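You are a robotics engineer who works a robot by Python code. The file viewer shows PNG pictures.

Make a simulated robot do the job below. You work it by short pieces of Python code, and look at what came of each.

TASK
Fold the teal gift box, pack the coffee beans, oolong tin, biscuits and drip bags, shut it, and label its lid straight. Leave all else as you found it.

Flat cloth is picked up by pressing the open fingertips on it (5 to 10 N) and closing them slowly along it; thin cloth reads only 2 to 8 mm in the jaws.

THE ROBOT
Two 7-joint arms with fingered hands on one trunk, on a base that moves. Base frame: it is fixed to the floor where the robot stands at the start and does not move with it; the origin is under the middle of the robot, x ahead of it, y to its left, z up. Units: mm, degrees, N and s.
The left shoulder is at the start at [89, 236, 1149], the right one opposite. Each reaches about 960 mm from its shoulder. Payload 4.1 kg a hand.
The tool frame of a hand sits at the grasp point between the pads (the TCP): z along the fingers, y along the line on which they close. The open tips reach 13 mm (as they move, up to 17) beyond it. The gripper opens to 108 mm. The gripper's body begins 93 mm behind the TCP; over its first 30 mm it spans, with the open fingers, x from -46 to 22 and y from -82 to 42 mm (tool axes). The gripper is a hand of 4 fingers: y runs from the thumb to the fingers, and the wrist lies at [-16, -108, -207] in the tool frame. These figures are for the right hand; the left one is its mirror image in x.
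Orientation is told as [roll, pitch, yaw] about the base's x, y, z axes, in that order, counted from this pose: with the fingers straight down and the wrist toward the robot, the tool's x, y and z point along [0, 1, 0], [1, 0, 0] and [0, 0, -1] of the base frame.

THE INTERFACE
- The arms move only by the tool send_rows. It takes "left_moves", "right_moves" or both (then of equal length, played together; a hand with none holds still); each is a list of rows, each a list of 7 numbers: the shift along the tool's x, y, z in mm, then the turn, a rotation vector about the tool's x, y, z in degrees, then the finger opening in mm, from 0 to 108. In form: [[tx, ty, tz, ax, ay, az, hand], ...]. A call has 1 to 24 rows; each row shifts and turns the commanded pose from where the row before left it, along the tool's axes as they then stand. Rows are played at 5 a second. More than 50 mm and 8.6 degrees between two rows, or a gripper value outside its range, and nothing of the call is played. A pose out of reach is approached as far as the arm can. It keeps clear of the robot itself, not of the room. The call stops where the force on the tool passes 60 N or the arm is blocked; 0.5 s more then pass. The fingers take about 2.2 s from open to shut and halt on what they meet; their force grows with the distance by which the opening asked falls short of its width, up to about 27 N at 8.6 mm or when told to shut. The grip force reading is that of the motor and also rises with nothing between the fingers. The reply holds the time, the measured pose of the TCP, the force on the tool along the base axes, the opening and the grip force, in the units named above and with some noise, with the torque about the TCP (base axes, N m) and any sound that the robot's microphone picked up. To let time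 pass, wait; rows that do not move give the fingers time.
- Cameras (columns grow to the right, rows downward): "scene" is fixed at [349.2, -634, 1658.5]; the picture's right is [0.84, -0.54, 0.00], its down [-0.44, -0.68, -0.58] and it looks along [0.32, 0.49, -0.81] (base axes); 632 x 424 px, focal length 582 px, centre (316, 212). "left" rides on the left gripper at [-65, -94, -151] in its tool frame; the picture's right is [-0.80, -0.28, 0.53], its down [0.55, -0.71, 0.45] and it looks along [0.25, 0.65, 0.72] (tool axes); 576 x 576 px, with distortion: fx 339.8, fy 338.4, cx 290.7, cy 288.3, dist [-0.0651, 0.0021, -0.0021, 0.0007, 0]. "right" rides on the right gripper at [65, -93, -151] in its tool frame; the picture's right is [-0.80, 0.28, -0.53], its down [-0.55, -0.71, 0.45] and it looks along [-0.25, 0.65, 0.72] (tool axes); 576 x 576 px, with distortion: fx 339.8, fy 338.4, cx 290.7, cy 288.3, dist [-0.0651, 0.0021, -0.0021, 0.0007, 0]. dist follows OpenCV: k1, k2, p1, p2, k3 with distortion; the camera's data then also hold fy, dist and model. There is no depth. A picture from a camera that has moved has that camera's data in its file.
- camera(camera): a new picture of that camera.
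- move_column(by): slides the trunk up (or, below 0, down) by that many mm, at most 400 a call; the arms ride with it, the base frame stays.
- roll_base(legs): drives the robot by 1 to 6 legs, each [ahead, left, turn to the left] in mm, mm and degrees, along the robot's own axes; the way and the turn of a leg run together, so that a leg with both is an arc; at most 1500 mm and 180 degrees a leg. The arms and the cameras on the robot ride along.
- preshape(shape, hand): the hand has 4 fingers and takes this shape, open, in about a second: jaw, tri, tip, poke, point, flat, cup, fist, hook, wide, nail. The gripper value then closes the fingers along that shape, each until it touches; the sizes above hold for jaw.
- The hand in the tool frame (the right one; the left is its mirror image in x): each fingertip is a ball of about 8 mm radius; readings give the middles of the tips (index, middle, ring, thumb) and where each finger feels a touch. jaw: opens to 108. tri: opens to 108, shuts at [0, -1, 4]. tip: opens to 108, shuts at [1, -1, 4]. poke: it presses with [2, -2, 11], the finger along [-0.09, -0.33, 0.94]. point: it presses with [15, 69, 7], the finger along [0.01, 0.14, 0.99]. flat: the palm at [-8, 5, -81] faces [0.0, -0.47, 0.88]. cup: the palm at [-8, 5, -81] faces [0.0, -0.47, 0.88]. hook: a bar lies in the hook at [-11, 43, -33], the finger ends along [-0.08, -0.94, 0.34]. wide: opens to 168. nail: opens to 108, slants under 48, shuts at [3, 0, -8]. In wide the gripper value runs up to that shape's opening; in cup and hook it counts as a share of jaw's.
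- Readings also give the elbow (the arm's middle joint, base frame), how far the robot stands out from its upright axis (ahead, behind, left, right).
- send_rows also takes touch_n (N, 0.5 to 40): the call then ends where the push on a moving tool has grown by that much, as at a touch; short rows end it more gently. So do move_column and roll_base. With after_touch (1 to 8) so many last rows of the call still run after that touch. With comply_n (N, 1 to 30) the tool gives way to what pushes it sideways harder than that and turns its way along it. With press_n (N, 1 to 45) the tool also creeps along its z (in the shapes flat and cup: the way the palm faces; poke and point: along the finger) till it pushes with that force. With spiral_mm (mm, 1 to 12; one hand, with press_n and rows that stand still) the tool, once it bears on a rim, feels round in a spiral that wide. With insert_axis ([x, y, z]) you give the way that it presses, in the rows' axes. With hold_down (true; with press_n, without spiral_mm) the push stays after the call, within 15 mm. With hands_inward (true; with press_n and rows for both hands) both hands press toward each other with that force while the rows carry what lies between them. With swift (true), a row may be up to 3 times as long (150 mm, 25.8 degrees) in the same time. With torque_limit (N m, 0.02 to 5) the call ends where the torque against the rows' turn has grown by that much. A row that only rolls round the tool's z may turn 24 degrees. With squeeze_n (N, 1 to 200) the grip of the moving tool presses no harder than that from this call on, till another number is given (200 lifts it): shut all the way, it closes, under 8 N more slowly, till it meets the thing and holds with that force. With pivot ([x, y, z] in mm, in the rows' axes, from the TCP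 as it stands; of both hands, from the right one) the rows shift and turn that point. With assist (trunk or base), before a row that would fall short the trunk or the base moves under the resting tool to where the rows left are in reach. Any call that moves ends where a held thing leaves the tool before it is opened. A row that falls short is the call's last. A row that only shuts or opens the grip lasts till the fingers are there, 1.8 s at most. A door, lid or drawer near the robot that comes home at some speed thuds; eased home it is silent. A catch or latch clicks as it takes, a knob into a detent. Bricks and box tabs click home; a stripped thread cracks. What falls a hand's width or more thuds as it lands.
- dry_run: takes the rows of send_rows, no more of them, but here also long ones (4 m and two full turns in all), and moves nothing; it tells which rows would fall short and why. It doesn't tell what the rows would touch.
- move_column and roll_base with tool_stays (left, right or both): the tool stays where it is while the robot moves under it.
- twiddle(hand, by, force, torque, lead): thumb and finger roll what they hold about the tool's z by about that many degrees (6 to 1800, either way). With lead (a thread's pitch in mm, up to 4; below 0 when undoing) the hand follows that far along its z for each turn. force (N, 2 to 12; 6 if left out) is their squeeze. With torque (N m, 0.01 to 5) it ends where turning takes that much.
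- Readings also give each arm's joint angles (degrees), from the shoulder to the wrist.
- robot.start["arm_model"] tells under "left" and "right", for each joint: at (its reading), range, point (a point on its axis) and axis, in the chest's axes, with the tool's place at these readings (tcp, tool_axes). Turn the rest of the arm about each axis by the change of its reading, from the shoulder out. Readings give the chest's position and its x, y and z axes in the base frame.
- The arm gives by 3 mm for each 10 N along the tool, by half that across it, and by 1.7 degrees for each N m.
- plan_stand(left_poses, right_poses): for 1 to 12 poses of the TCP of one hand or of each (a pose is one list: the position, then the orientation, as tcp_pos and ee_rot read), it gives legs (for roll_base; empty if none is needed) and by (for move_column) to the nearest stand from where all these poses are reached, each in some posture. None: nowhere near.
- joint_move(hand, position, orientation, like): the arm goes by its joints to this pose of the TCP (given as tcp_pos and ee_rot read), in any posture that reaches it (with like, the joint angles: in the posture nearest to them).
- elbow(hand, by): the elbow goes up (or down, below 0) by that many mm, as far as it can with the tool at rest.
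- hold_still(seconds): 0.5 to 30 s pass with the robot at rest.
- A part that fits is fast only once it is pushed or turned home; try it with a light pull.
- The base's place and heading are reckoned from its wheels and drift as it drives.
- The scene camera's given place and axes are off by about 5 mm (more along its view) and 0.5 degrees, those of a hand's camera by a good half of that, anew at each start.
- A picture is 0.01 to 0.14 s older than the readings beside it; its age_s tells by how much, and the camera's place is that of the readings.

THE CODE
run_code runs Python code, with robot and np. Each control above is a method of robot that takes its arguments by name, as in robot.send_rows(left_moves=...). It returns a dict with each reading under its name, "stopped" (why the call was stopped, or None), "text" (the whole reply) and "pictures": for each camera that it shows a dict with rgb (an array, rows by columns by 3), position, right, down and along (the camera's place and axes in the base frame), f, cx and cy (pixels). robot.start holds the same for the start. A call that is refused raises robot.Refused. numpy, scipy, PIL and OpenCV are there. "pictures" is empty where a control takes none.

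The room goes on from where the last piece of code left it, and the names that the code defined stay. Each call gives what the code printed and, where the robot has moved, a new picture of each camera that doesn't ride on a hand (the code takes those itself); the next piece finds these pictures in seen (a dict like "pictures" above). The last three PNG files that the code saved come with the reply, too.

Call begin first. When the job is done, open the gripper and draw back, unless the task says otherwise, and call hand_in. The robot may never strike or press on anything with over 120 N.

Request:
begin()

```text
The code runs in /workdir/runs/start0.
time: 0.0
left_tcp_pos: [590.4, 82.5, 1006.4]
left_ee_rot: [0.1, 0.2, 0.1]
left_contact_force: [-0.4, 1.3, -0.2]
left_ft_torque: [0.02, -0.03, 0.02]
left_gripper_width: 107.6
left_grip_force: 0.1
left_shape: jaw
left_fingertips: [[-9.3, 60.9, 3.9], [9.7, 62.0, 3.6], [27.5, 62.5, 0.3], [6.9, -60.8, 1.5]]
left_joint angles: [61.3, 36.1, -43.5, 128.0, 44.0, -114.3, 76.8]
left_elbow: [423.6, 379.2, 1027.6]
right_tcp_pos: [472.2, -507.2, 1021.6]
right_ee_rot: [0.1, 0.1, -0.1]
right_contact_force: [0.2, 0.1, 1.1]
right_ft_torque: [-0.04, -0.04, 0.05]
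right_gripper_width: 107.5
right_grip_force: 0.0
right_shape: jaw
right_fingertips: [[8.5, 61.7, 3.9], [-10.1, 61.8, 4.3], [-28.2, 61.4, 0.2], [-6.4, -61.0, 2.0]]
right_joint angles: [-0.6, 145.9, -39.0, 129.0, 50.2, 3.1, 79.8]
right_elbow: [97.7, -470.2, 1442.0]
trunk travel left (down, up): [-644.0, 296.0]
robot x, y, heading: [3.0, -1.8, -0.1]
stands out: [672.0, 289.0, 457.0, 571.0]
chest position: [4.3, -0.4, 1136.8]
chest axes: [[1.0, 0.0, -0.0032], [0.0, 1.0, 0.0012], [0.0032, -0.0012, 1.0]]
at 0 s; pictures: scene
```

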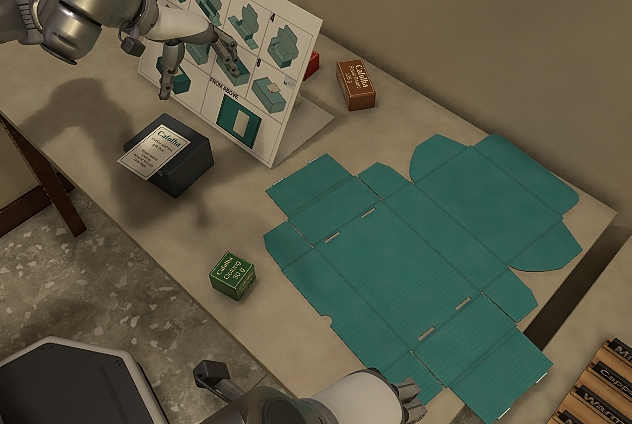

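```python
from PIL import Image
import numpy as np, cv2
print(robot.start.keys())
def save(p,name,s=2):
    im=Image.fromarray(p['rgb']); im=im.resize((int(im.width*s),int(im.height*s)),Image.LANCZOS); im.save(name)
P={}
for c in ['scene','left','right']:
    r=robot.camera(camera=c); P[c]=r['pictures'][c]; save(P[c],c+'.png',2)
    print({k:v for k,v in P[c].items() if k!='rgb'})
print(robot.start['arm_model'])
```

```text
dict_keys(['stopped', 'text', 'time', 'left_tcp_pos', 'left_ee_rot', 'left_contact_force', 'left_ft_torque', 'left_gripper_width', 'left_grip_force', 'left_shape', 'left_fingertips', 'left_joint angles', 'left_elbow', 'right_tcp_pos', 'right_ee_rot', 'right_contact_force', 'right_ft_torque', 'right_gripper_width', 'right_grip_force', 'right_shape', 'right_fingertips', 'right_joint angles', 'right_elbow', 'trunk travel left (down, up)', 'robot x, y, heading', 'stands out', 'chest position', 'chest axes', 'pictures', 'arm_model'])
{'position': array([ 349.2, -634. , 1658.5]), 'right': array([ 0.8388, -0.5444,  0.    ]), 'down': array([-0.4432, -0.6828, -0.5808]), 'along': array([ 0.3162,  0.4872, -0.8141]), 'f': 582.5, 'cx': 316.0, 'cy': 212.0, 'age_s': 0.052}
{'position': array([ 497.8,   16.1, 1156.3]), 'right': array([-0.2842, -0.7974, -0.5323]), 'down': array([-0.7057,  0.5499, -0.4468]), 'along': array([ 0.6489,  0.2487, -0.719 ]), 'f': 339.8, 'cx': 290.7, 'cy': 288.3, 'fy': 338.4, 'dist': array([-0.0651,  0.0021, -0.0021,  0.0007,  0.    ]), 'model': 'radial', 'age_s': 0.019}
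{'position': array([ 380.7, -444.8, 1171.5]), 'right': array([ 0.2835, -0.7982,  0.5315]), 'down': array([-0.7065, -0.5486, -0.447 ]), 'along': array([ 0.6484, -0.2489, -0.7195]), 'f': 339.8, 'cx': 290.7, 'cy': 288.3, 'fy': 338.4, 'dist': array([-0.0651,  0.0021, -0.0021,  0.0007,  0.    ]), 'model': 'radial', 'age_s': 0.042}
{'left': {'at': [61.31, 36.11, -43.54, 127.98, 43.97, -114.29, 76.76], 'range': [[-66.0, 170.0], [-23.0, 147.0], [-147.0, 147.0], [2.0, 144.0], [-164.0, 164.0], [-115.0, 115.0], [-172.0, 172.0]], 'point': [[66.3, 167.0, 0.3], [85.4, 237.3, 11.1], [180.8, 288.2, -27.5], [420.6, 382.6, -107.5], [443.0, 284.8, -61.7], [474.8, 100.8, 78.9], [508.1, 100.7, 35.2]], 'axis': [[0.001, -0.9557, -0.2944], [0.4773, -0.2583, 0.8399], [-0.8309, -0.4436, 0.3358], [-0.1216, -0.4442, -0.8877], [0.0833, 0.8866, -0.455], [-0.7742, -0.2299, -0.5898], [-0.6062, 0.0012, 0.7953]], 'slides': [False, False, False, False, False, False, False], 'tcp': [584.1, 84.3, -127.4], 'tool_axes': [[0.0, 1.0, -0.0014], [1.0, 0.0, 0.0055], [0.0055, -0.0014, -1.0]]}, 'right': {'at': [-0.63, 145.87, -39.05, 129.04, 50.18, 3.1, 79.79], 'range': [[-66.0, 170.0], [-23.0, 147.0], [-147.0, 147.0], [2.0, 144.0], [-164.0, 164.0], [-115.0, 115.0], [-172.0, 172.0]], 'point': [[66.3, -164.3, 0.7], [66.1, -237.9, 0.8], [66.6, -302.2, 96.0], [92.0, -468.9, 306.7], [170.6, -498.8, 235.3], [355.7, -522.6, 94.6], [389.0, -522.7, 50.8]], 'axis': [[-0.001, -0.955, 0.2967], [-1.0, 0.0033, 0.0073], [0.0042, -0.5601, 0.8284], [0.6352, 0.6413, 0.4304], [0.5972, -0.0546, -0.8002], [0.7829, -0.1771, 0.5964], [0.6058, -0.0014, -0.7956]], 'slides': [False, False, False, False, False, False, False], 'tcp': [464.9, -506.7, -111.9], 'tool_axes': [[0.0007, 1.0, -0.0012], [1.0, -0.0007, 0.005], [0.005, -0.0012, -1.0]]}}
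at 0 s; pictures: scene.png, left.png, right.png
```

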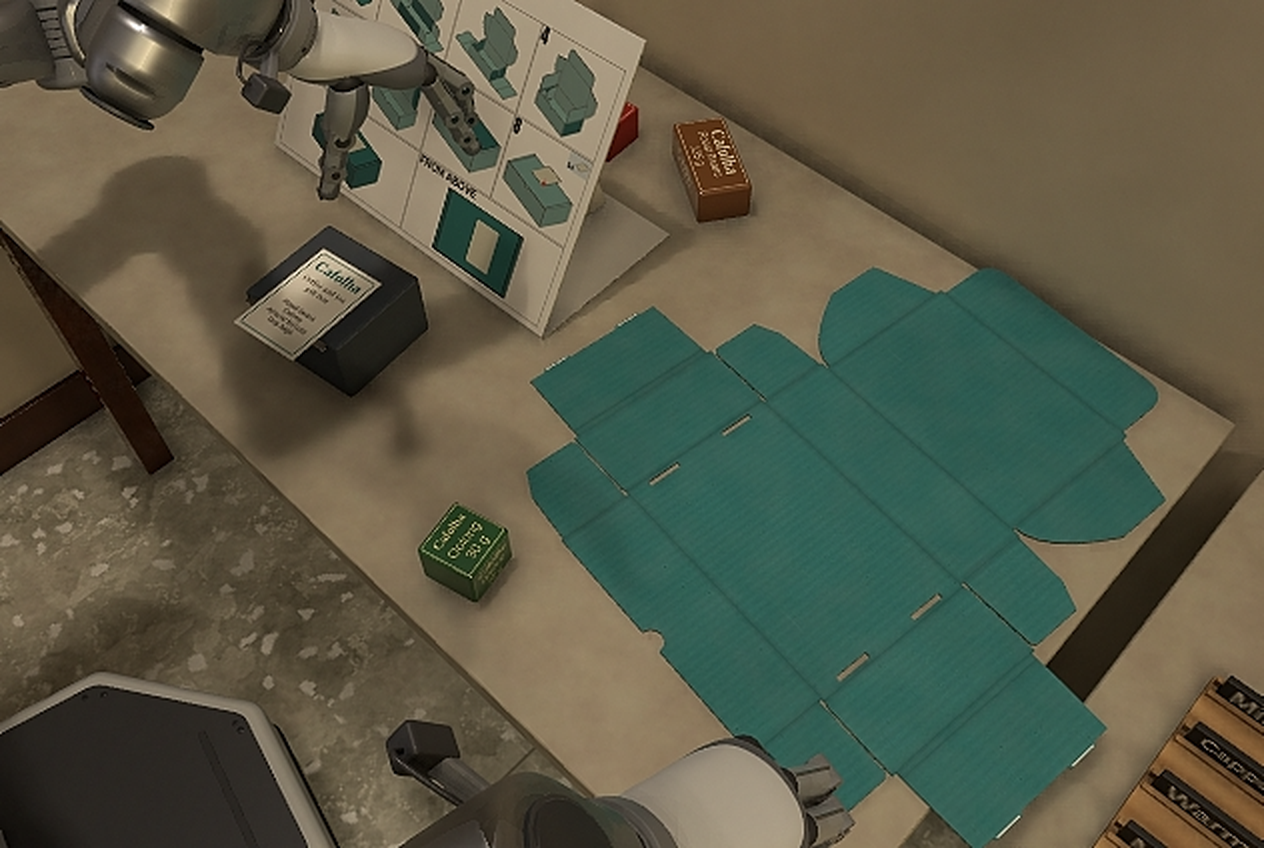

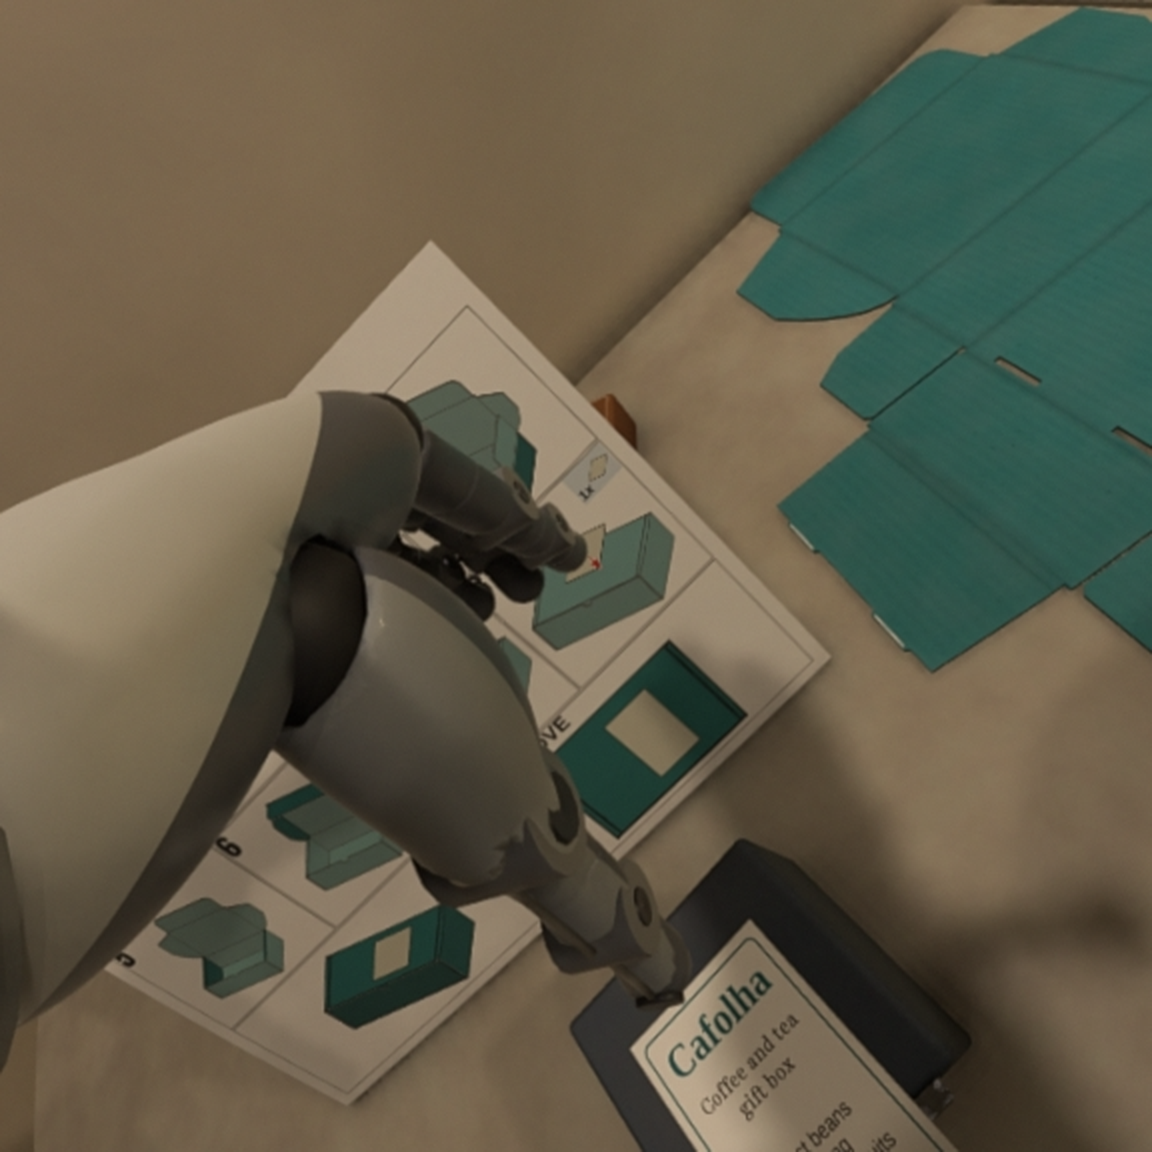

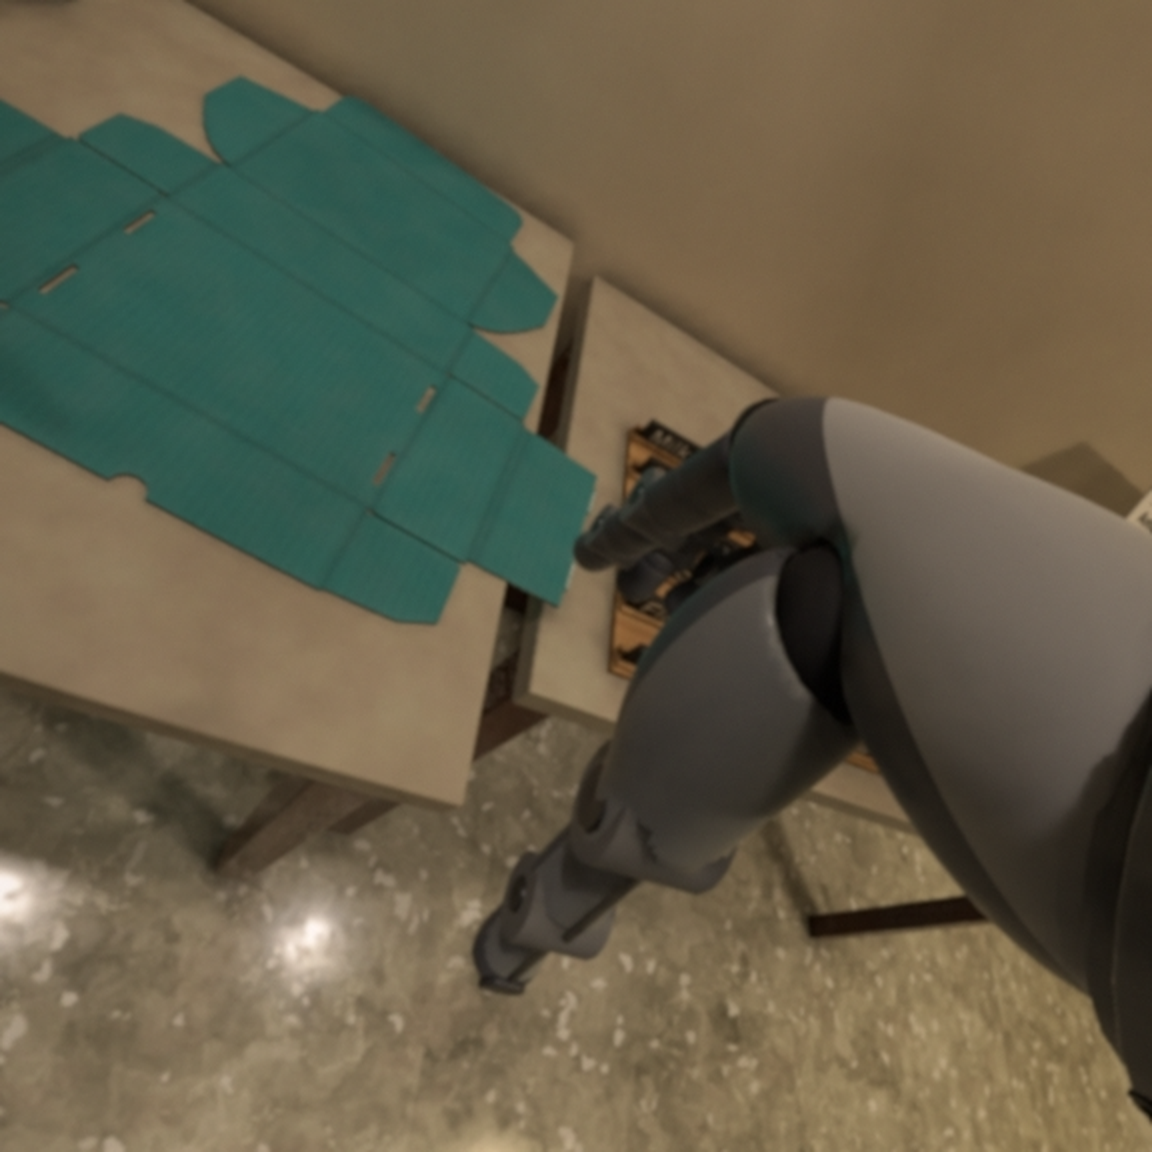

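```python
from scipy.spatial.transform import Rotation as Rot
def ray(p,u,v):
    if 'dist' in p:
        K=np.array([[p['f'],0,p['cx']],[0,p['fy'],p['cy']],[0,0,1.]])
        x,y=cv2.undistortPoints(np.array([[[u,v]]],float),K,np.array(p['dist'],float))[0,0]
    else:
        x=(u-p['cx'])/p['f']; y=(v-p['cy'])/p['f']
    d=np.array(p['along'])+x*np.array(p['right'])+y*np.array(p['down'])
    return np.array(p['position'],float), d/np.linalg.norm(d)
def onz(p,u,v,z):
    o,d=ray(p,u,v); return o+d*(z-o[2])/d[2]
def proj(p,X):
    X=np.atleast_2d(np.array(X,float))-np.array(p['position'])
    c=np.stack([X@p['right'],X@p['down'],X@p['along']],1)
    x=c[:,0]/c[:,2]; y=c[:,1]/c[:,2]
    if 'dist' in p:
        k1,k2,p1,p2,k3=p['dist']; r2=x*x+y*y; f=1+k1*r2+k2*r2*r2+k3*r2**3
        x,y=x*f+2*p1*x*y+p2*(r2+2*x*x), y*f+p1*(r2+2*y*y)+2*p2*x*y
    return np.stack([p['cx']+p['f']*x,p['cy']+p.get('fy',p['f'])*y],1)
def tri(obs):
    A=np.zeros((3,3));b=np.zeros(3);R=[]
    for p,u,v in obs:
        o,d=ray(p,u,v); M=np.eye(3)-np.outer(d,d); A+=M;b+=M@o;R.append((o,M))
    X=np.linalg.solve(A,b)
    return X.round(1),[round(float(np.linalg.norm(M@(X-o))),1) for o,M in R]
def h(u): return (u+0.5)/2-0.5
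S,L,R_=P['scene'],P['left'],P['right']
for s,l,r in [((875,267),(740,291),(241,77)),((754,324),(822,384),(123,114)),((1165,499),(1081,8),(557,296)),((654,306),(779,507),None),((531,381),(932,671),None),((1106,725),None,(596,477)),((1076,610),None,(537,387)),((1234,423),(960,6),(575,241))]:
    obs=[(S,h(s[0]),h(s[1]))]
    if l: obs.append((L,h(l[0]),h(l[1])))
    if r: obs.append((R_,h(r[0]),h(r[1])))
    print(tri(obs))
```

```text
(array([1003.8,  -83.4,  783.3]), [3.5, 0.8, 3.2])
(array([857.1, -77.5, 783.5]), [4.1, 0.6, 4.6])
(array([1036.8, -435.9,  784.9]), [1.9, 0.3, 1.7])
(array([784.6,  -2.2, 785.5]), [0.3, 0.3])
(array([636.6, -16. , 784.7]), [1.0, 1.0])
(array([ 839.9, -554.3,  784.4]), [2.2, 2.2])
(array([ 894.8, -469.4,  782.1]), [1.0, 1.0])
(array([1158.4, -413.5,  782.1]), [2.8, 1.3, 3.8])
at 0 s; pictures: none, as the robot has not moved
```

```python
from PIL import ImageDraw
def ortho(p,z,x0,x1,y0,y1,s=1.5,name=None,grid=50):
    # image: up = +x, left = +y
    H=int((x1-x0)*s);W=int((y1-y0)*s)
    xs=x1-(np.arange(H)+.5)/s; ys=y1-(np.arange(W)+.5)/s
    X,Y=np.meshgrid(xs,ys,indexing='ij')
    pts=np.stack([X.ravel(),Y.ravel(),np.full(X.size,z)],1)
    uv=proj(p,pts).astype(np.float32)
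    bad=((pts-p['position'])@p['along'])<0.45*np.linalg.norm(pts-p['position'],axis=1)
    uv[bad]=-10
    im=cv2.remap(p['rgb'],uv[:,0].reshape(H,W),uv[:,1].reshape(H,W),cv2.INTER_CUBIC)
    I=Image.fromarray(im); d=ImageDraw.Draw(I,'RGBA')
    if grid:
        for x in range(int(np.ceil(x0/grid))*grid,int(x1)+1,grid):
            d.line([(0,(x1-x)*s),(W,(x1-x)*s)],fill=(255,255,0,50)); d.text((2,(x1-x)*s),str(x),fill=(255,255,0,255))
        for y in range(int(np.ceil(y0/grid))*grid,int(y1)+1,grid):
            d.line([((y1-y)*s,0),((y1-y)*s,H)],fill=(255,255,0,50)); d.text(((y1-y)*s+2,2),str(y),fill=(255,255,0,255))
    if name: I.save(name)
    return I
ortho(S,784,400,1250,-650,450,1.3,'o1.png')
ortho(R_,784,400,1250,-750,100,1.3,'o2.png')
```

```text
at 0 s; pictures: o1.png, o2.png
```

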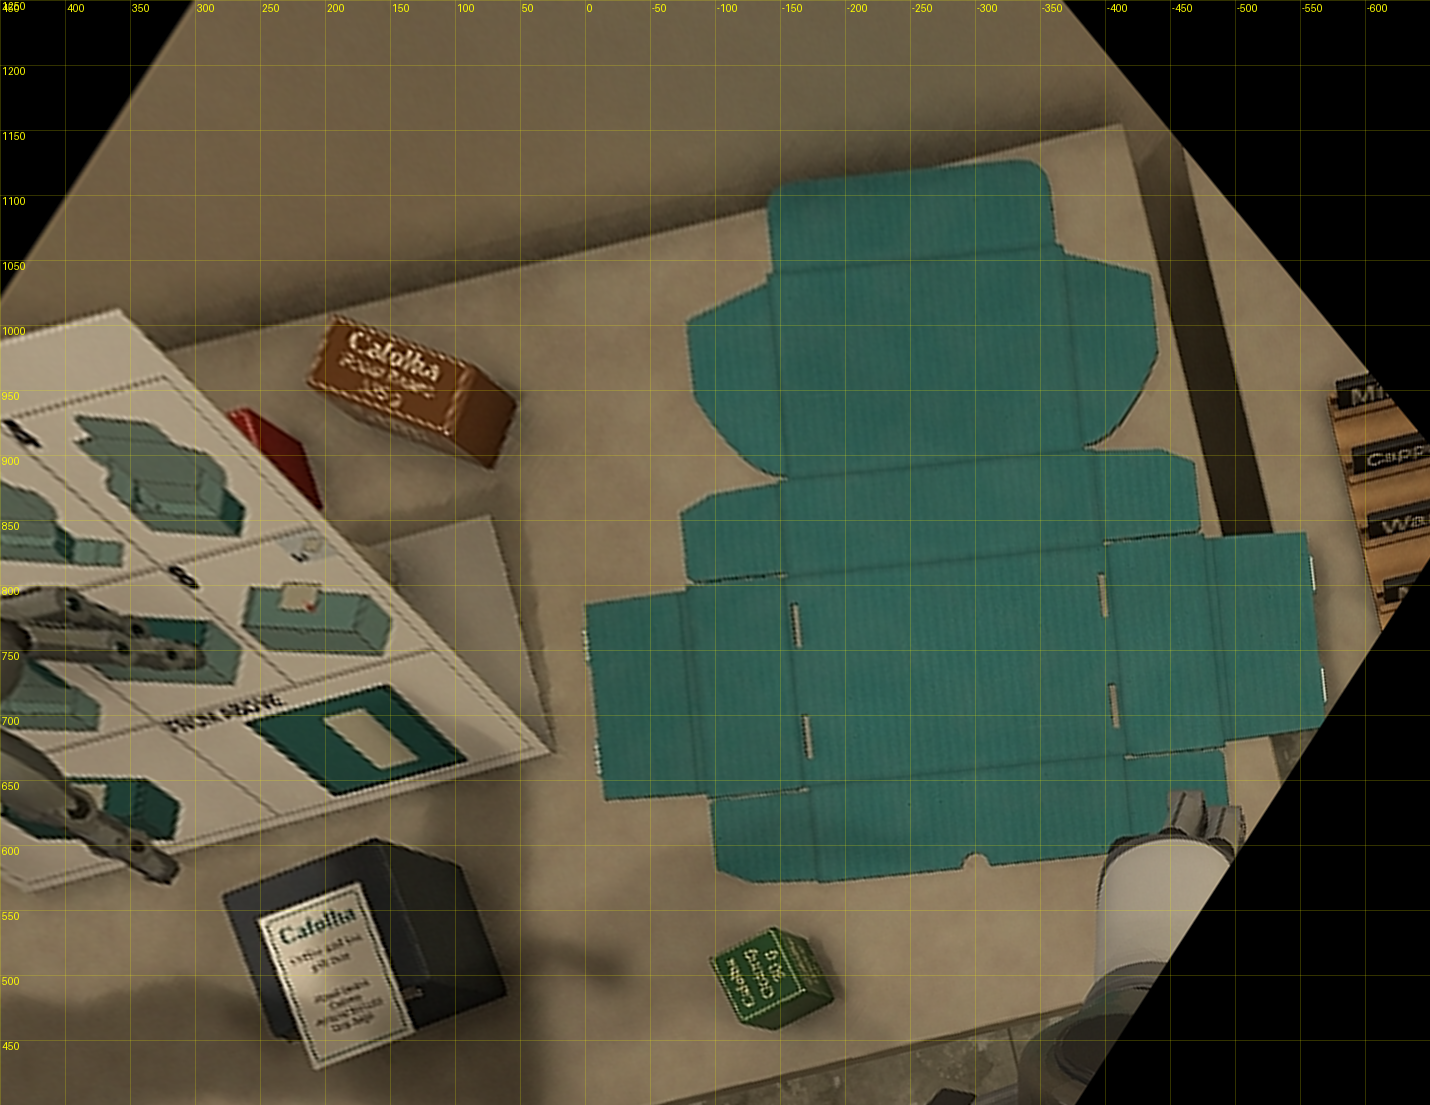

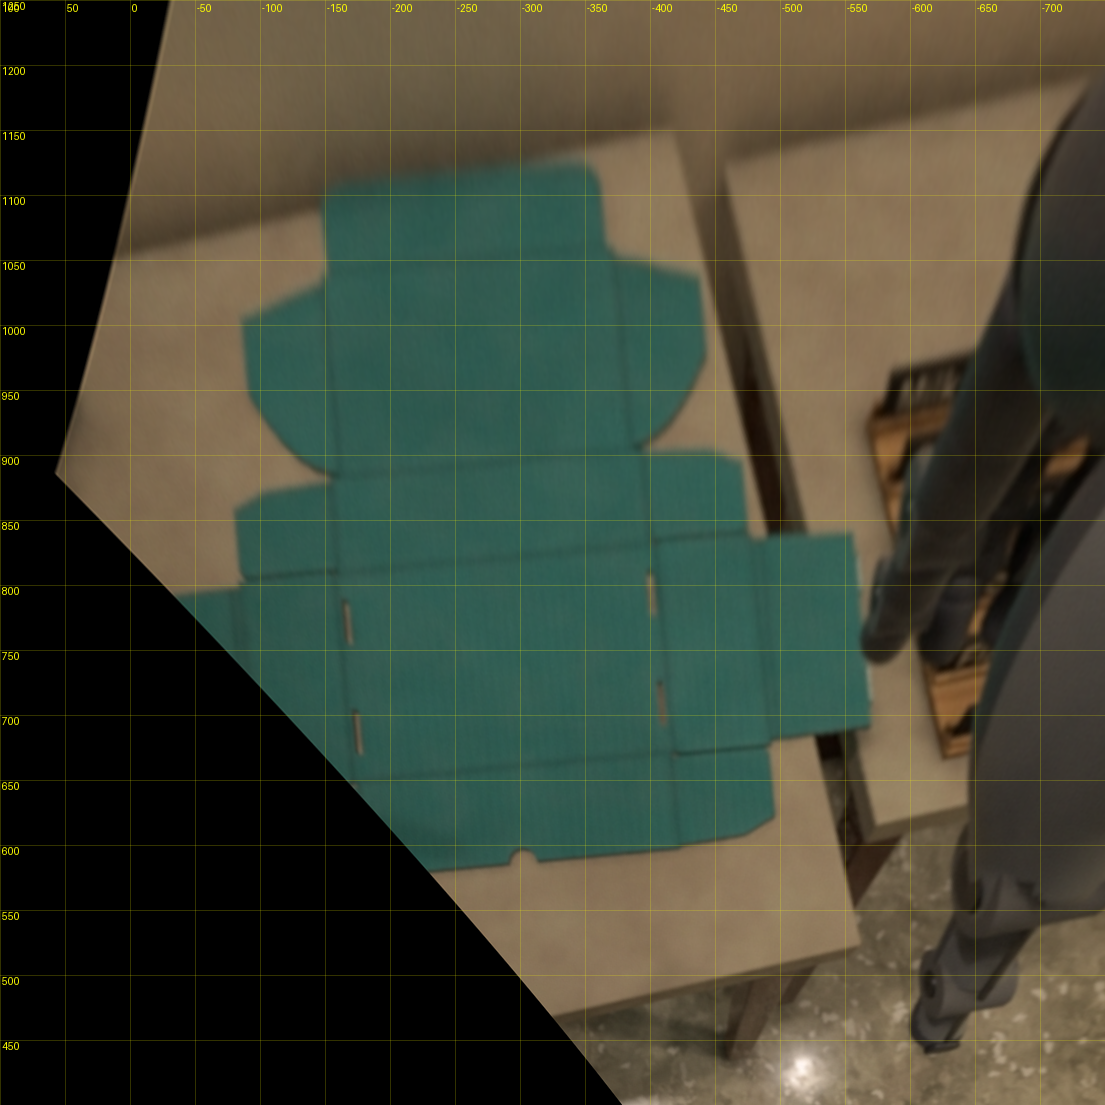

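```python
R0=np.array([[0,1,0],[1,0,0],[0,0,-1.]]).T
def rpy2R(e): return Rot.from_euler('xyz',e,degrees=True).as_matrix()@R0
def R2rpy(R): return Rot.from_matrix(R@R0.T).as_euler('xyz',degrees=True)
ST={}; CMD={}; GR={'left':108,'right':108}
def upd(r,sync=()):
    for k,v in r.items():
        if k not in('pictures',): ST[k]=v
    for hd in sync:
        CMD[hd]=(np.array(ST[hd+'_tcp_pos'],float),rpy2R(ST[hd+'_ee_rot']))
    return r
upd(robot.start,('left','right'))
def meas(hd): return np.array(ST[hd+'_tcp_pos'],float),rpy2R(ST[hd+'_ee_rot'])
def brief(r,hands=('left','right')):
    s='t=%.1f stop=%s'%(r.get('time',0),r.get('stopped'))
    for hd in hands:
        if hd+'_tcp_pos' in r: s+='\n  %s p=%s r=%s F=%s w=%s gf=%s'%(hd,list(r[hd+'_tcp_pos']),list(r[hd+'_ee_rot']),list(r[hd+'_contact_force']),r[hd+'_gripper_width'],r[hd+'_grip_force'])
    known=('time','left_tcp','left_ee','left_contact_force','left_ft','left_grip','left_shape','left_fingertips','left_joint','left_elbow','right_tcp','right_ee','right_contact_force','right_ft','right_grip','right_shape','right_fingertips','right_joint','right_elbow','trunk tr','robot x','stands out','chest')
    for l in r['text'].split('\n'):
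        if l.strip() and not l.startswith(known): s+='\n  > '+l
    print(s)
def interp(a,b,n):
    (p0,Ra),(p1,Rb)=a,b
    rv=Rot.from_matrix(Ra.T@Rb).as_rotvec()
    return [(p0+(p1-p0)*k/n, Ra@Rot.from_rotvec(rv*k/n).as_matrix()) for k in range(1,n+1)]
def nsteps(a,b,step,rstep):
    return max(1,int(np.ceil(max(np.linalg.norm(b[0]-a[0])/step,np.degrees(Rot.from_matrix(a[1].T@b[1]).magnitude())/rstep)-1e-9)))
def torows(start,poses,g):
    rows=[];p,R=start
    for i,(q,Q) in enumerate(poses):
        gi=g[i] if hasattr(g,'__len__') else g
        rows.append([float(x) for x in list(R.T@(q-p))+list(np.degrees(Rot.from_matrix(R.T@Q).as_rotvec()))+[gi]])
        p,R=q,Q
    return rows
def asR(R): 
    R=np.array(R,float); return rpy2R(R) if R.shape==(3,) else R
def play(paths,g=None,quiet=False,**kw):
    # paths: {hand:[poses]} equal length
    n=len(next(iter(paths.values()))); g=g or {}
    for i in range(0,n,24):
        a={}
        for hd,ps in paths.items():
            gg=g.get(hd,GR[hd]); gg=gg[i:i+24] if hasattr(gg,'__len__') else gg
            a[hd+'_moves']=torows(CMD[hd],ps[i:i+24],gg)
        r=upd(robot.send_rows(**a,**kw))
        for hd,ps in paths.items():
            GR[hd]=a[hd+'_moves'][-1][6]
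            CMD[hd]=ps[i:i+24][-1]
            if r['stopped'] or any(k in kw for k in('press_n','comply_n')): CMD[hd]=meas(hd)
        if r['stopped']: break
    if not quiet or r['stopped']: brief(r,tuple(paths))
    return r
def way(hd,wps,step=30,rstep=7):
    cur=CMD[hd];out=[]
    for p,R in wps:
        t=(np.array(cur[0] if p is None else p,float),cur[1] if R is None else asR(R))
        out+=interp(cur,t,nsteps(cur,t,step,rstep));cur=t
    return out
def go(hd,p=None,R=None,g=None,step=30,rstep=7,**kw):
    return play({hd:way(hd,[(p,R)],step,rstep)},None if g is None else {hd:g},**kw)
def rel(hd,d,**kw): return go(hd,CMD[hd][0]+np.array(d,float),**kw)
def dry(hd,wps):
    ps=[(np.array(p,float),asR(R)) for p,R in wps]
    r=robot.dry_run(**{hd+'_moves':torows(CMD[hd],ps,GR[hd])}); print(r['text']); return r
def cam(c,name=None,s=2):
    p=robot.camera(camera=c)['pictures'][c]; P[c]=p
    if name is not False: save(p,name or c+'.png',s)
    return p
dry('left',[([430,330,1130],[0,-25,0])])
r=go('left',[430,330,1130],[0,-25,0])
print(r['text'])
cam('left');cam('scene')
```

```text
left hand would fall short: row 1 (row 1: joint 4, 6 at its end (1 is at the shoulder); short by 221.0 mm and 17.0 degrees; another posture of the arm reaches the last pose; with assist the robot looks for a place from which the rows are in reach)
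left fingertips at the last pose, as now bent (base frame): [[486.0, 322.0, 1152.0], [487.0, 341.0, 1152.0], [485.0, 359.0, 1156.0], [375.0, 338.0, 1102.0]]
t=1.9 stop=None
  left p=[541.7, 160.0, 1045.0] r=[0.0, -7.5, 0.0] F=[0.5, 0.6, 0.4] w=107.6 gf=0.0
  > left hand out of reach, approached as far as the arm can: row 4 (row 4: joint 4, 6 at its end (1 is at the shoulder); short by 19.0 mm and 2.0 degrees)
  > left joints allow a turn about the tool's z of: [260.0, 0.0]
time: 1.9
left_tcp_pos: [541.7, 160.0, 1045.0]
left_ee_rot: [0.0, -7.5, 0.0]
left_contact_force: [0.5, 0.6, 0.4]
left_ft_torque: [0.0, -0.01, 0.01]
left_gripper_width: 107.6
left_grip_force: 0.0
left_shape: jaw
left_fingertips: [[-9.3, 60.9, 3.9], [9.7, 62.0, 3.6], [27.5, 62.5, 0.3], [6.9, -60.8, 1.5]]
left_joint angles: [56.7, 48.5, -36.2, 144.2, 46.4, -115.4, 78.3]
left_elbow: [384.7, 459.2, 1045.0]
left hand out of reach, approached as far as the arm can: row 4 (row 4: joint 4, 6 at its end (1 is at the shoulder); short by 19.0 mm and 2.0 degrees)
right_tcp_pos: [472.0, -506.9, 1021.5]
right_ee_rot: [0.1, 0.1, -0.1]
right_contact_force: [0.5, 0.8, 0.3]
right_ft_torque: [-0.01, -0.01, 0.02]
right_gripper_width: 107.5
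right_grip_force: 0.0
right_shape: jaw
right_fingertips: [[8.5, 61.7, 3.9], [-10.1, 61.8, 4.3], [-28.2, 61.4, 0.2], [-6.4, -61.0, 2.0]]
right_joint angles: [-0.9, 145.9, -38.9, 129.0, 50.2, 3.2, 79.8]
right_elbow: [97.3, -472.6, 1441.8]
left joints allow a turn about the tool's z of: [260.0, 0.0]
trunk travel left (down, up): [-644.0, 296.0]
robot x, y, heading: [3.0, -1.8, -0.1]
stands out: [619.0, 289.0, 539.0, 570.0]
chest position: [4.0, 0.1, 1137.0]
chest axes: [[1.0, 0.0, -0.003], [0.0, 1.0, 0.0008], [0.003, -0.0008, 1.0]]
at 2 s; pictures: scene, left.png, scene.png
```

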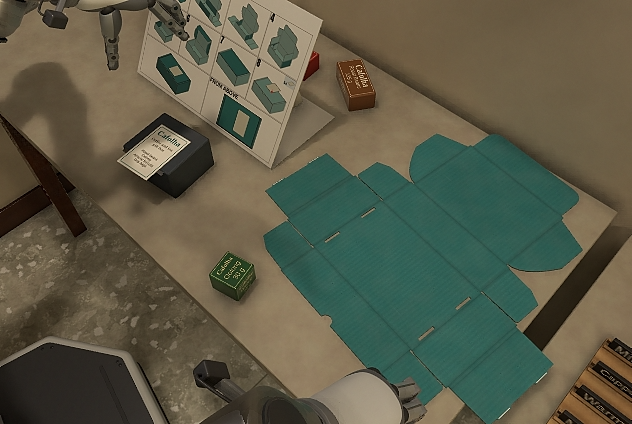

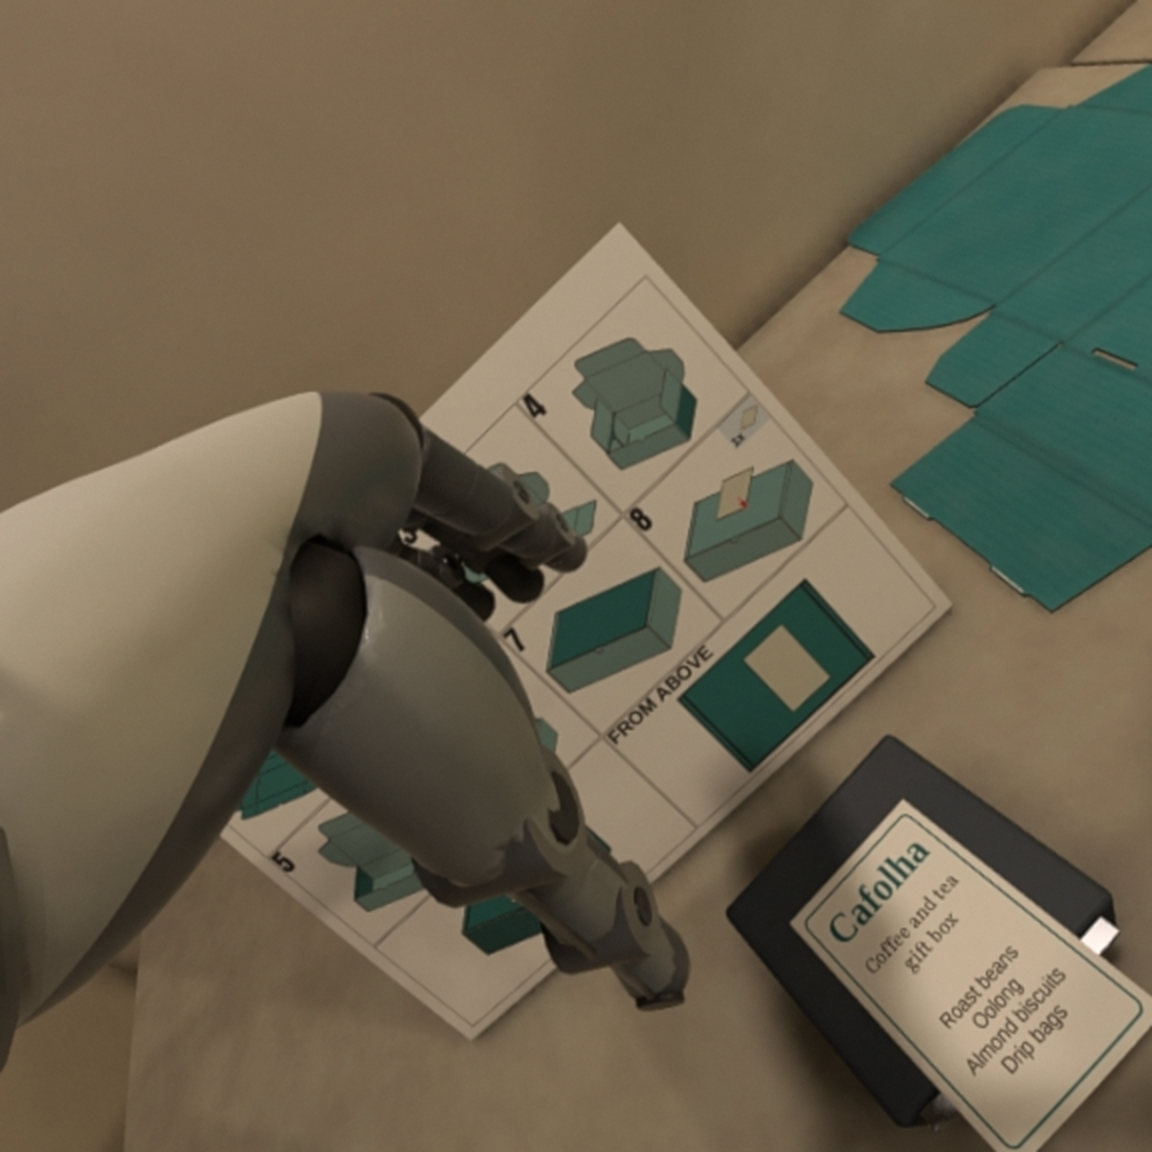

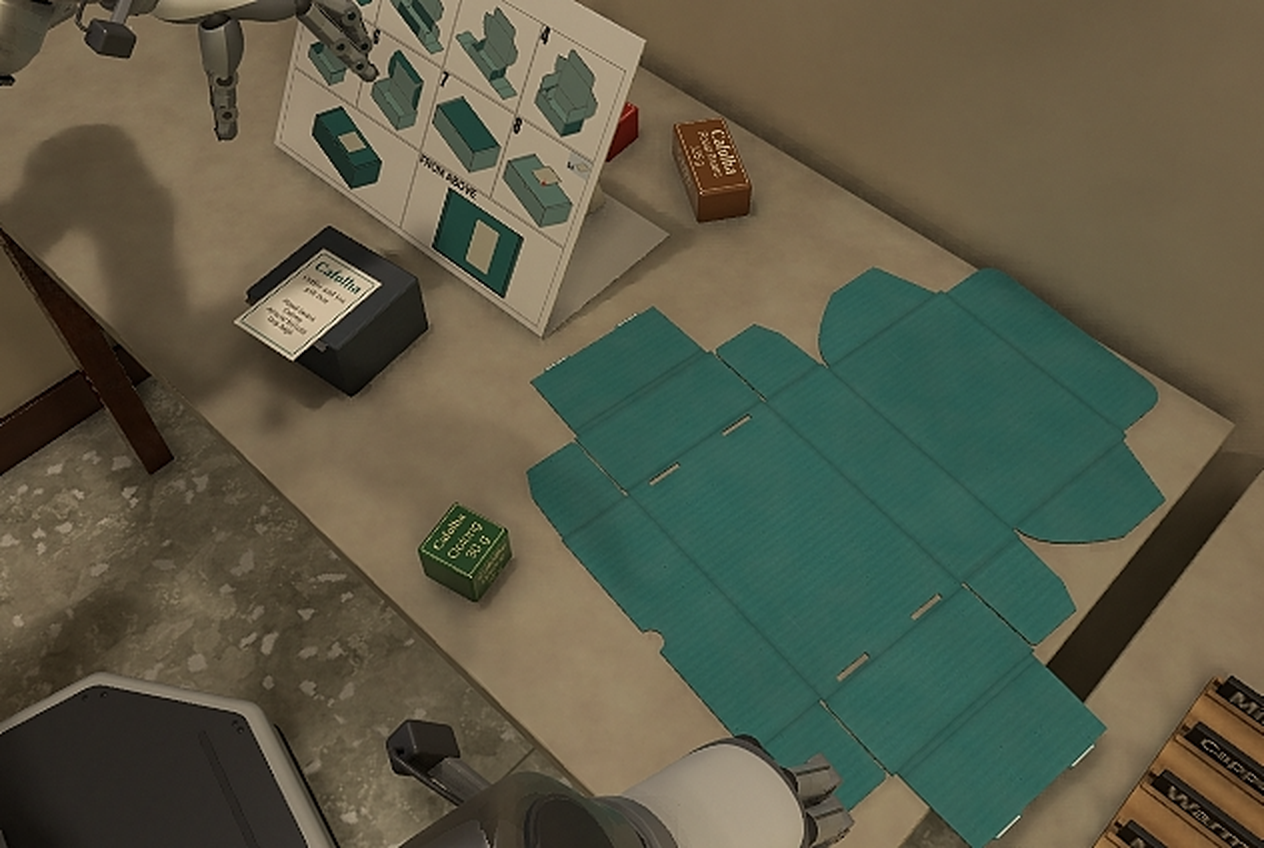

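```python
CMD['left']=meas('left')
AM=robot.start['arm_model']
def chest(): return np.array(ST['chest position'],float),np.array(ST['chest axes'],float).T
def fk(hd,q,ch=None,full=False):
    m=AM[hd]; R=np.eye(3);t=np.zeros(3);pts=[];axs=[]
    for i in range(7):
        a=np.array(m['axis'][i]);a=a/np.linalg.norm(a);p=np.array(m['point'][i])
        pts.append(R@p+t);axs.append(R@a)
        Ri=Rot.from_rotvec(a*np.radians(q[i]-m['at'][i])).as_matrix()
        t=R@(p-Ri@p)+t;R=R@Ri
    cp,cR=ch or chest()
    pos=cp+cR@(R@np.array(m['tcp'])+t); Q=cR@R@np.array(m['tool_axes']).T
    if full: return pos,Q,np.array([cp+cR@x for x in pts]),np.array([cR@x for x in axs])
    return pos,Q
def ik(hd,p,R,q0,ch=None,it=60,center=0.0):
    q=np.array(q0,float);rg=np.array(AM[hd]['range'])
    for k in range(it):
        pos,Q,pts,axs=fk(hd,q,ch,True)
        e=np.r_[(p-pos)/300,Rot.from_matrix(R@Q.T).as_rotvec()]
        if np.linalg.norm(e)<1e-3: break
        J=np.vstack([np.cross(axs,pos-pts).T/300,axs.T])
        w=np.ones(7)
        for _ in range(3):
            Jw=J*w; dq=w*(Jw.T@np.linalg.solve(Jw@Jw.T+1e-3*np.eye(6),e))
            blk=((q<=rg[:,0]+1e-6)&(dq<0))|((q>=rg[:,1]-1e-6)&(dq>0))
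            if not blk.any(): break
            w[blk]=0
        dq=np.degrees(dq); dq*=min(1,20/max(1e-9,abs(dq).max()))
        q=np.clip(q+dq,rg[:,0],rg[:,1])
    return q,np.linalg.norm(e)
for hd in('left','right'):
    p,Q=fk(hd,ST[hd+'_joint angles']);print(p,R2rpy(Q),meas(hd)[0])
_play=play
def play(paths,g=None,quiet=False,**kw):
    n=len(next(iter(paths.values()))); g=g or {}
    for i in range(0,n,24):
        a={}
        for hd,ps in paths.items():
            gg=g.get(hd,GR[hd]); gg=gg[i:i+24] if hasattr(gg,'__len__') else gg
            a[hd+'_moves']=torows(CMD[hd],ps[i:i+24],gg)
        r=upd(robot.send_rows(**a,**kw))
        r['bad']=bool(r['stopped']) or 'out of reach' in r['text']
        for hd,ps in paths.items():
            GR[hd]=a[hd+'_moves'][-1][6]
            CMD[hd]=ps[i:i+24][-1]
            if r['bad'] or any(k in kw for k in('press_n','comply_n')): CMD[hd]=meas(hd)
        if r['bad']: break
    if not quiet or r['bad']: brief(r,tuple(paths))
    return r
def column(by,**kw):
    r=upd(robot.move_column(by=by,**kw),('left','right'));brief(r);return r
column(250)
cam('left');cam('right')
```

```text
[ 539.36855852  161.83127689 1045.47290193] [-0.06272413 -7.74545202  0.12872958] [ 541.7  160.  1045. ]
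[ 468.55471733 -506.16187909 1022.47010732] [0.01927112 0.01490165 0.02269967] [ 472.  -506.9 1021.5]
t=5.5 stop=None
  left p=[542.8, 159.5, 1293.2] r=[0.0, -7.5, 0.0] F=[0.9, 0.2, 0.0] w=107.6 gf=0.0
  right p=[471.6, -509.0, 1271.4] r=[0.1, 0.2, -0.1] F=[0.1, -0.2, 0.5] w=107.5 gf=0.0
at 6 s; pictures: scene, left.png, right.png
```

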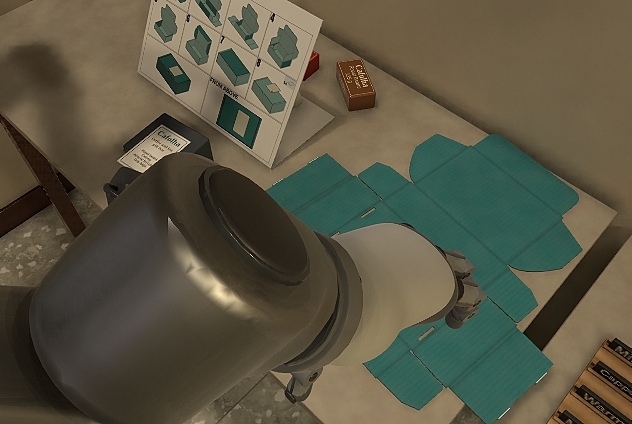

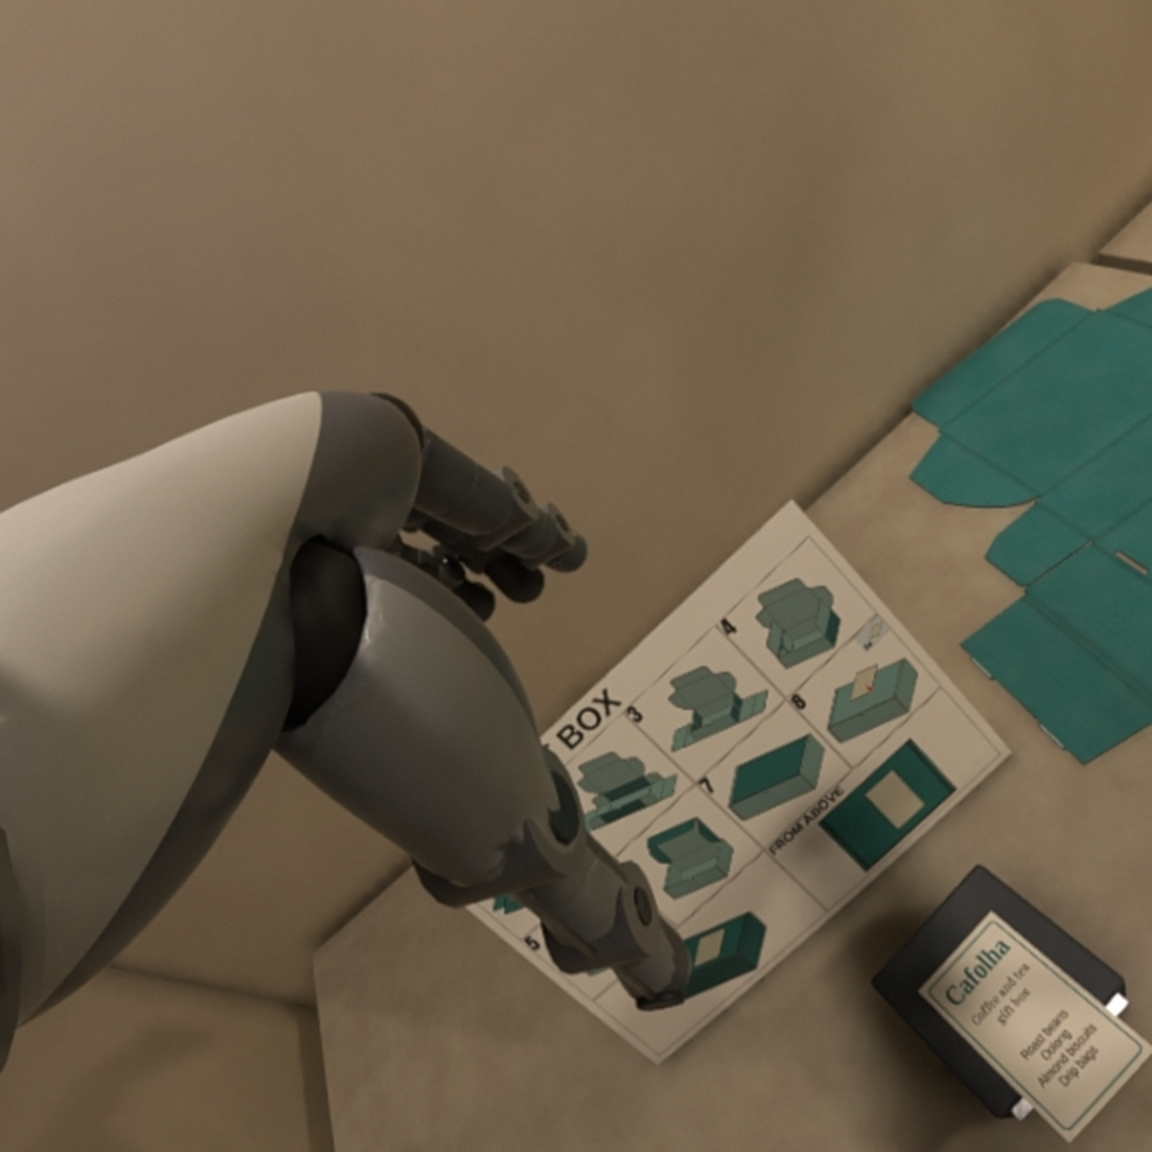

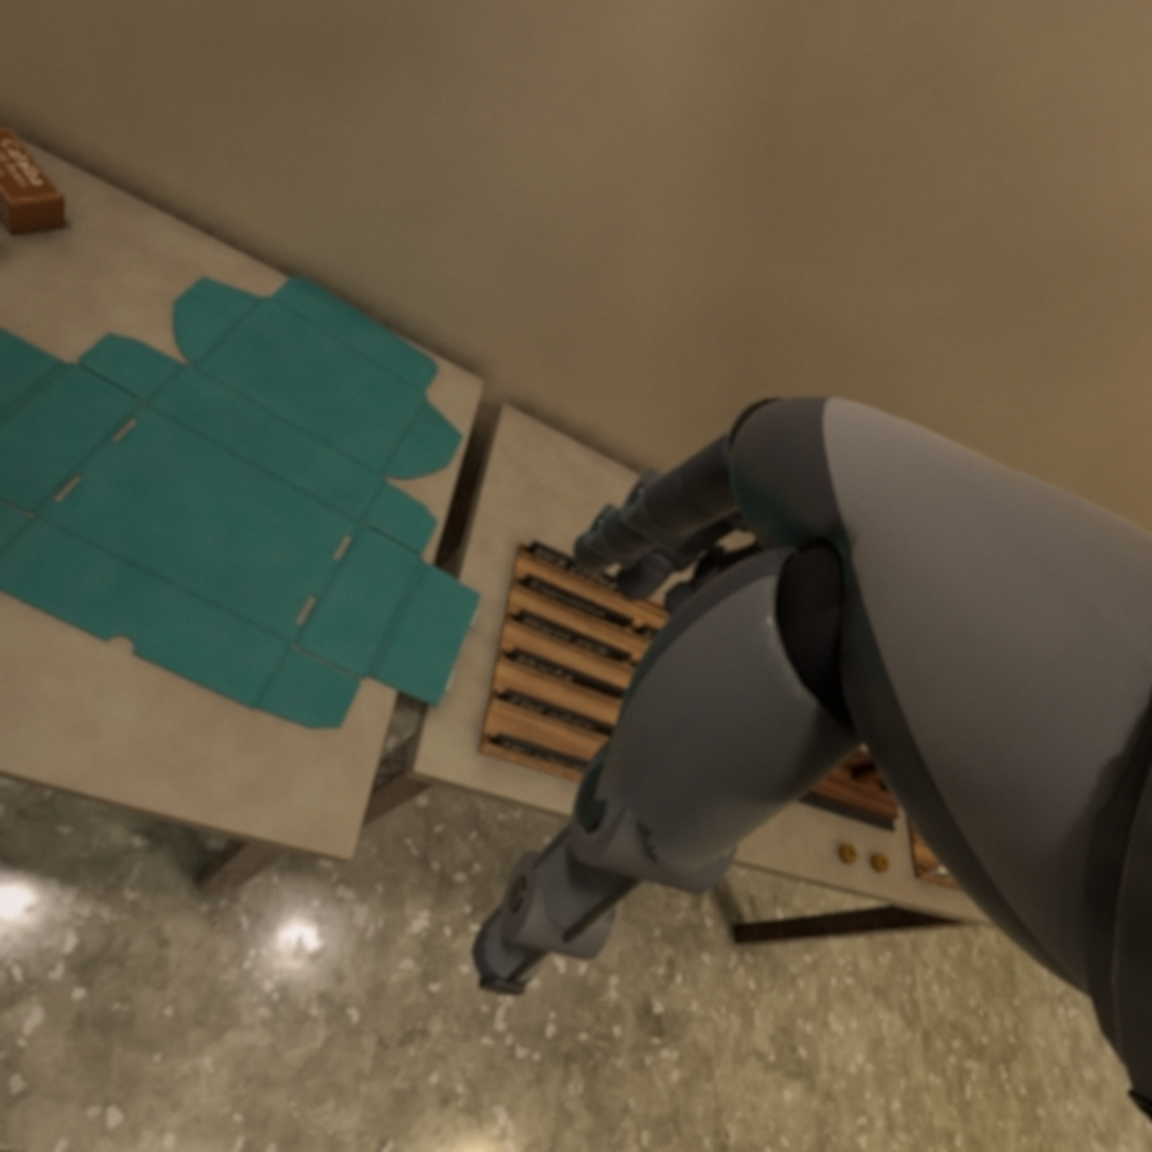

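```python
L2=P['left']
C=[]
for s,l in [((543,337),(1010,752)),((646,40),(792,500)),((276,144),(657,1063))]:
    t=tri([(S,h(s[0]),h(s[1])),(L2,h(l[0]),h(l[1]))]);print(t);C.append(t[0])
for s,l in [((235,322),(1070,1140)),((293,359),(1150,1048)),((381,282),(992,910)),((322,248),(918,988))]:
    print(tri([(S,h(s[0]),h(s[1])),(L2,h(l[0]),h(l[1]))]))
for tgt in [([600,330,1200],[0,0,20]),([560,420,1150],[0,-10,20]),([650,300,1250],[0,0,30]),([600,400,1200],[0,0,0])]:
    print(tgt,ik('left',np.array(tgt[0],float),rpy2R(tgt[1]),ST['left_joint angles']))
    dry('left',[tgt])
```

```text
(array([673.8,  24.9, 784.1]), [1.0, 1.0])
(array([ 815.7,   62.6, 1045.6]), [1.2, 1.2])
(array([567.6, 430.8, 781.3]), [2.1, 2.1])
(array([423.2, 139.6, 853.1]), [1.2, 1.2])
(array([449.9,  71.5, 852.7]), [1.0, 1.0])
(array([554.6, 107.6, 858.1]), [1.4, 1.4])
(array([528.7, 178.8, 856.7]), [3.0, 3.0])
([600, 330, 1200], [0, 0, 20]) (array([  38.51889646,   60.2857835 ,  -29.46133074,  128.37533353,
         41.86831473, -102.11188397,   72.98370225]), np.float64(1.6345763188593025e-05))
every row is in reach
left fingertips at the last pose, as now bent (base frame): [[660.0, 342.0, 1197.0], [654.0, 360.0, 1197.0], [648.0, 377.0, 1201.0], [539.0, 315.0, 1199.0]]
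([560, 420, 1150], [0, -10, 20]) (array([ 11.76306901,  58.47583125, -12.7761786 , 132.49445695,
        23.80065345, -89.08347682,  60.73279594]), np.float64(0.0004071173793333362))
every row is in reach
left fingertips at the last pose, as now bent (base frame): [[620.0, 432.0, 1158.0], [614.0, 450.0, 1158.0], [607.0, 467.0, 1162.0], [501.0, 406.0, 1138.0]]
([650, 300, 1250], [0, 0, 30]) (array([  52.53941634,   52.96307175,  -34.25911794,  118.23391859,
         41.99393498, -112.59241348,   79.67288669]), np.float64(0.00013443650623198896))
every row is in reach
left fingertips at the last pose, as now bent (base frame): [[706.0, 322.0, 1247.0], [698.0, 339.0, 1247.0], [689.0, 355.0, 1251.0], [593.0, 275.0, 1249.0]]
([600, 400, 1200], [0, 0, 0]) (array([ 27.66480079,  70.44808494, -17.68480047, 123.45400411,
        55.09517804, -80.73936192,  45.91690367]), np.float64(4.420870395528389e-05))
every row is in reach
left fingertips at the last pose, as now bent (base frame): [[660.0, 391.0, 1197.0], [661.0, 410.0, 1197.0], [661.0, 428.0, 1201.0], [538.0, 407.0, 1199.0]]
at 6 s; pictures: scene
```

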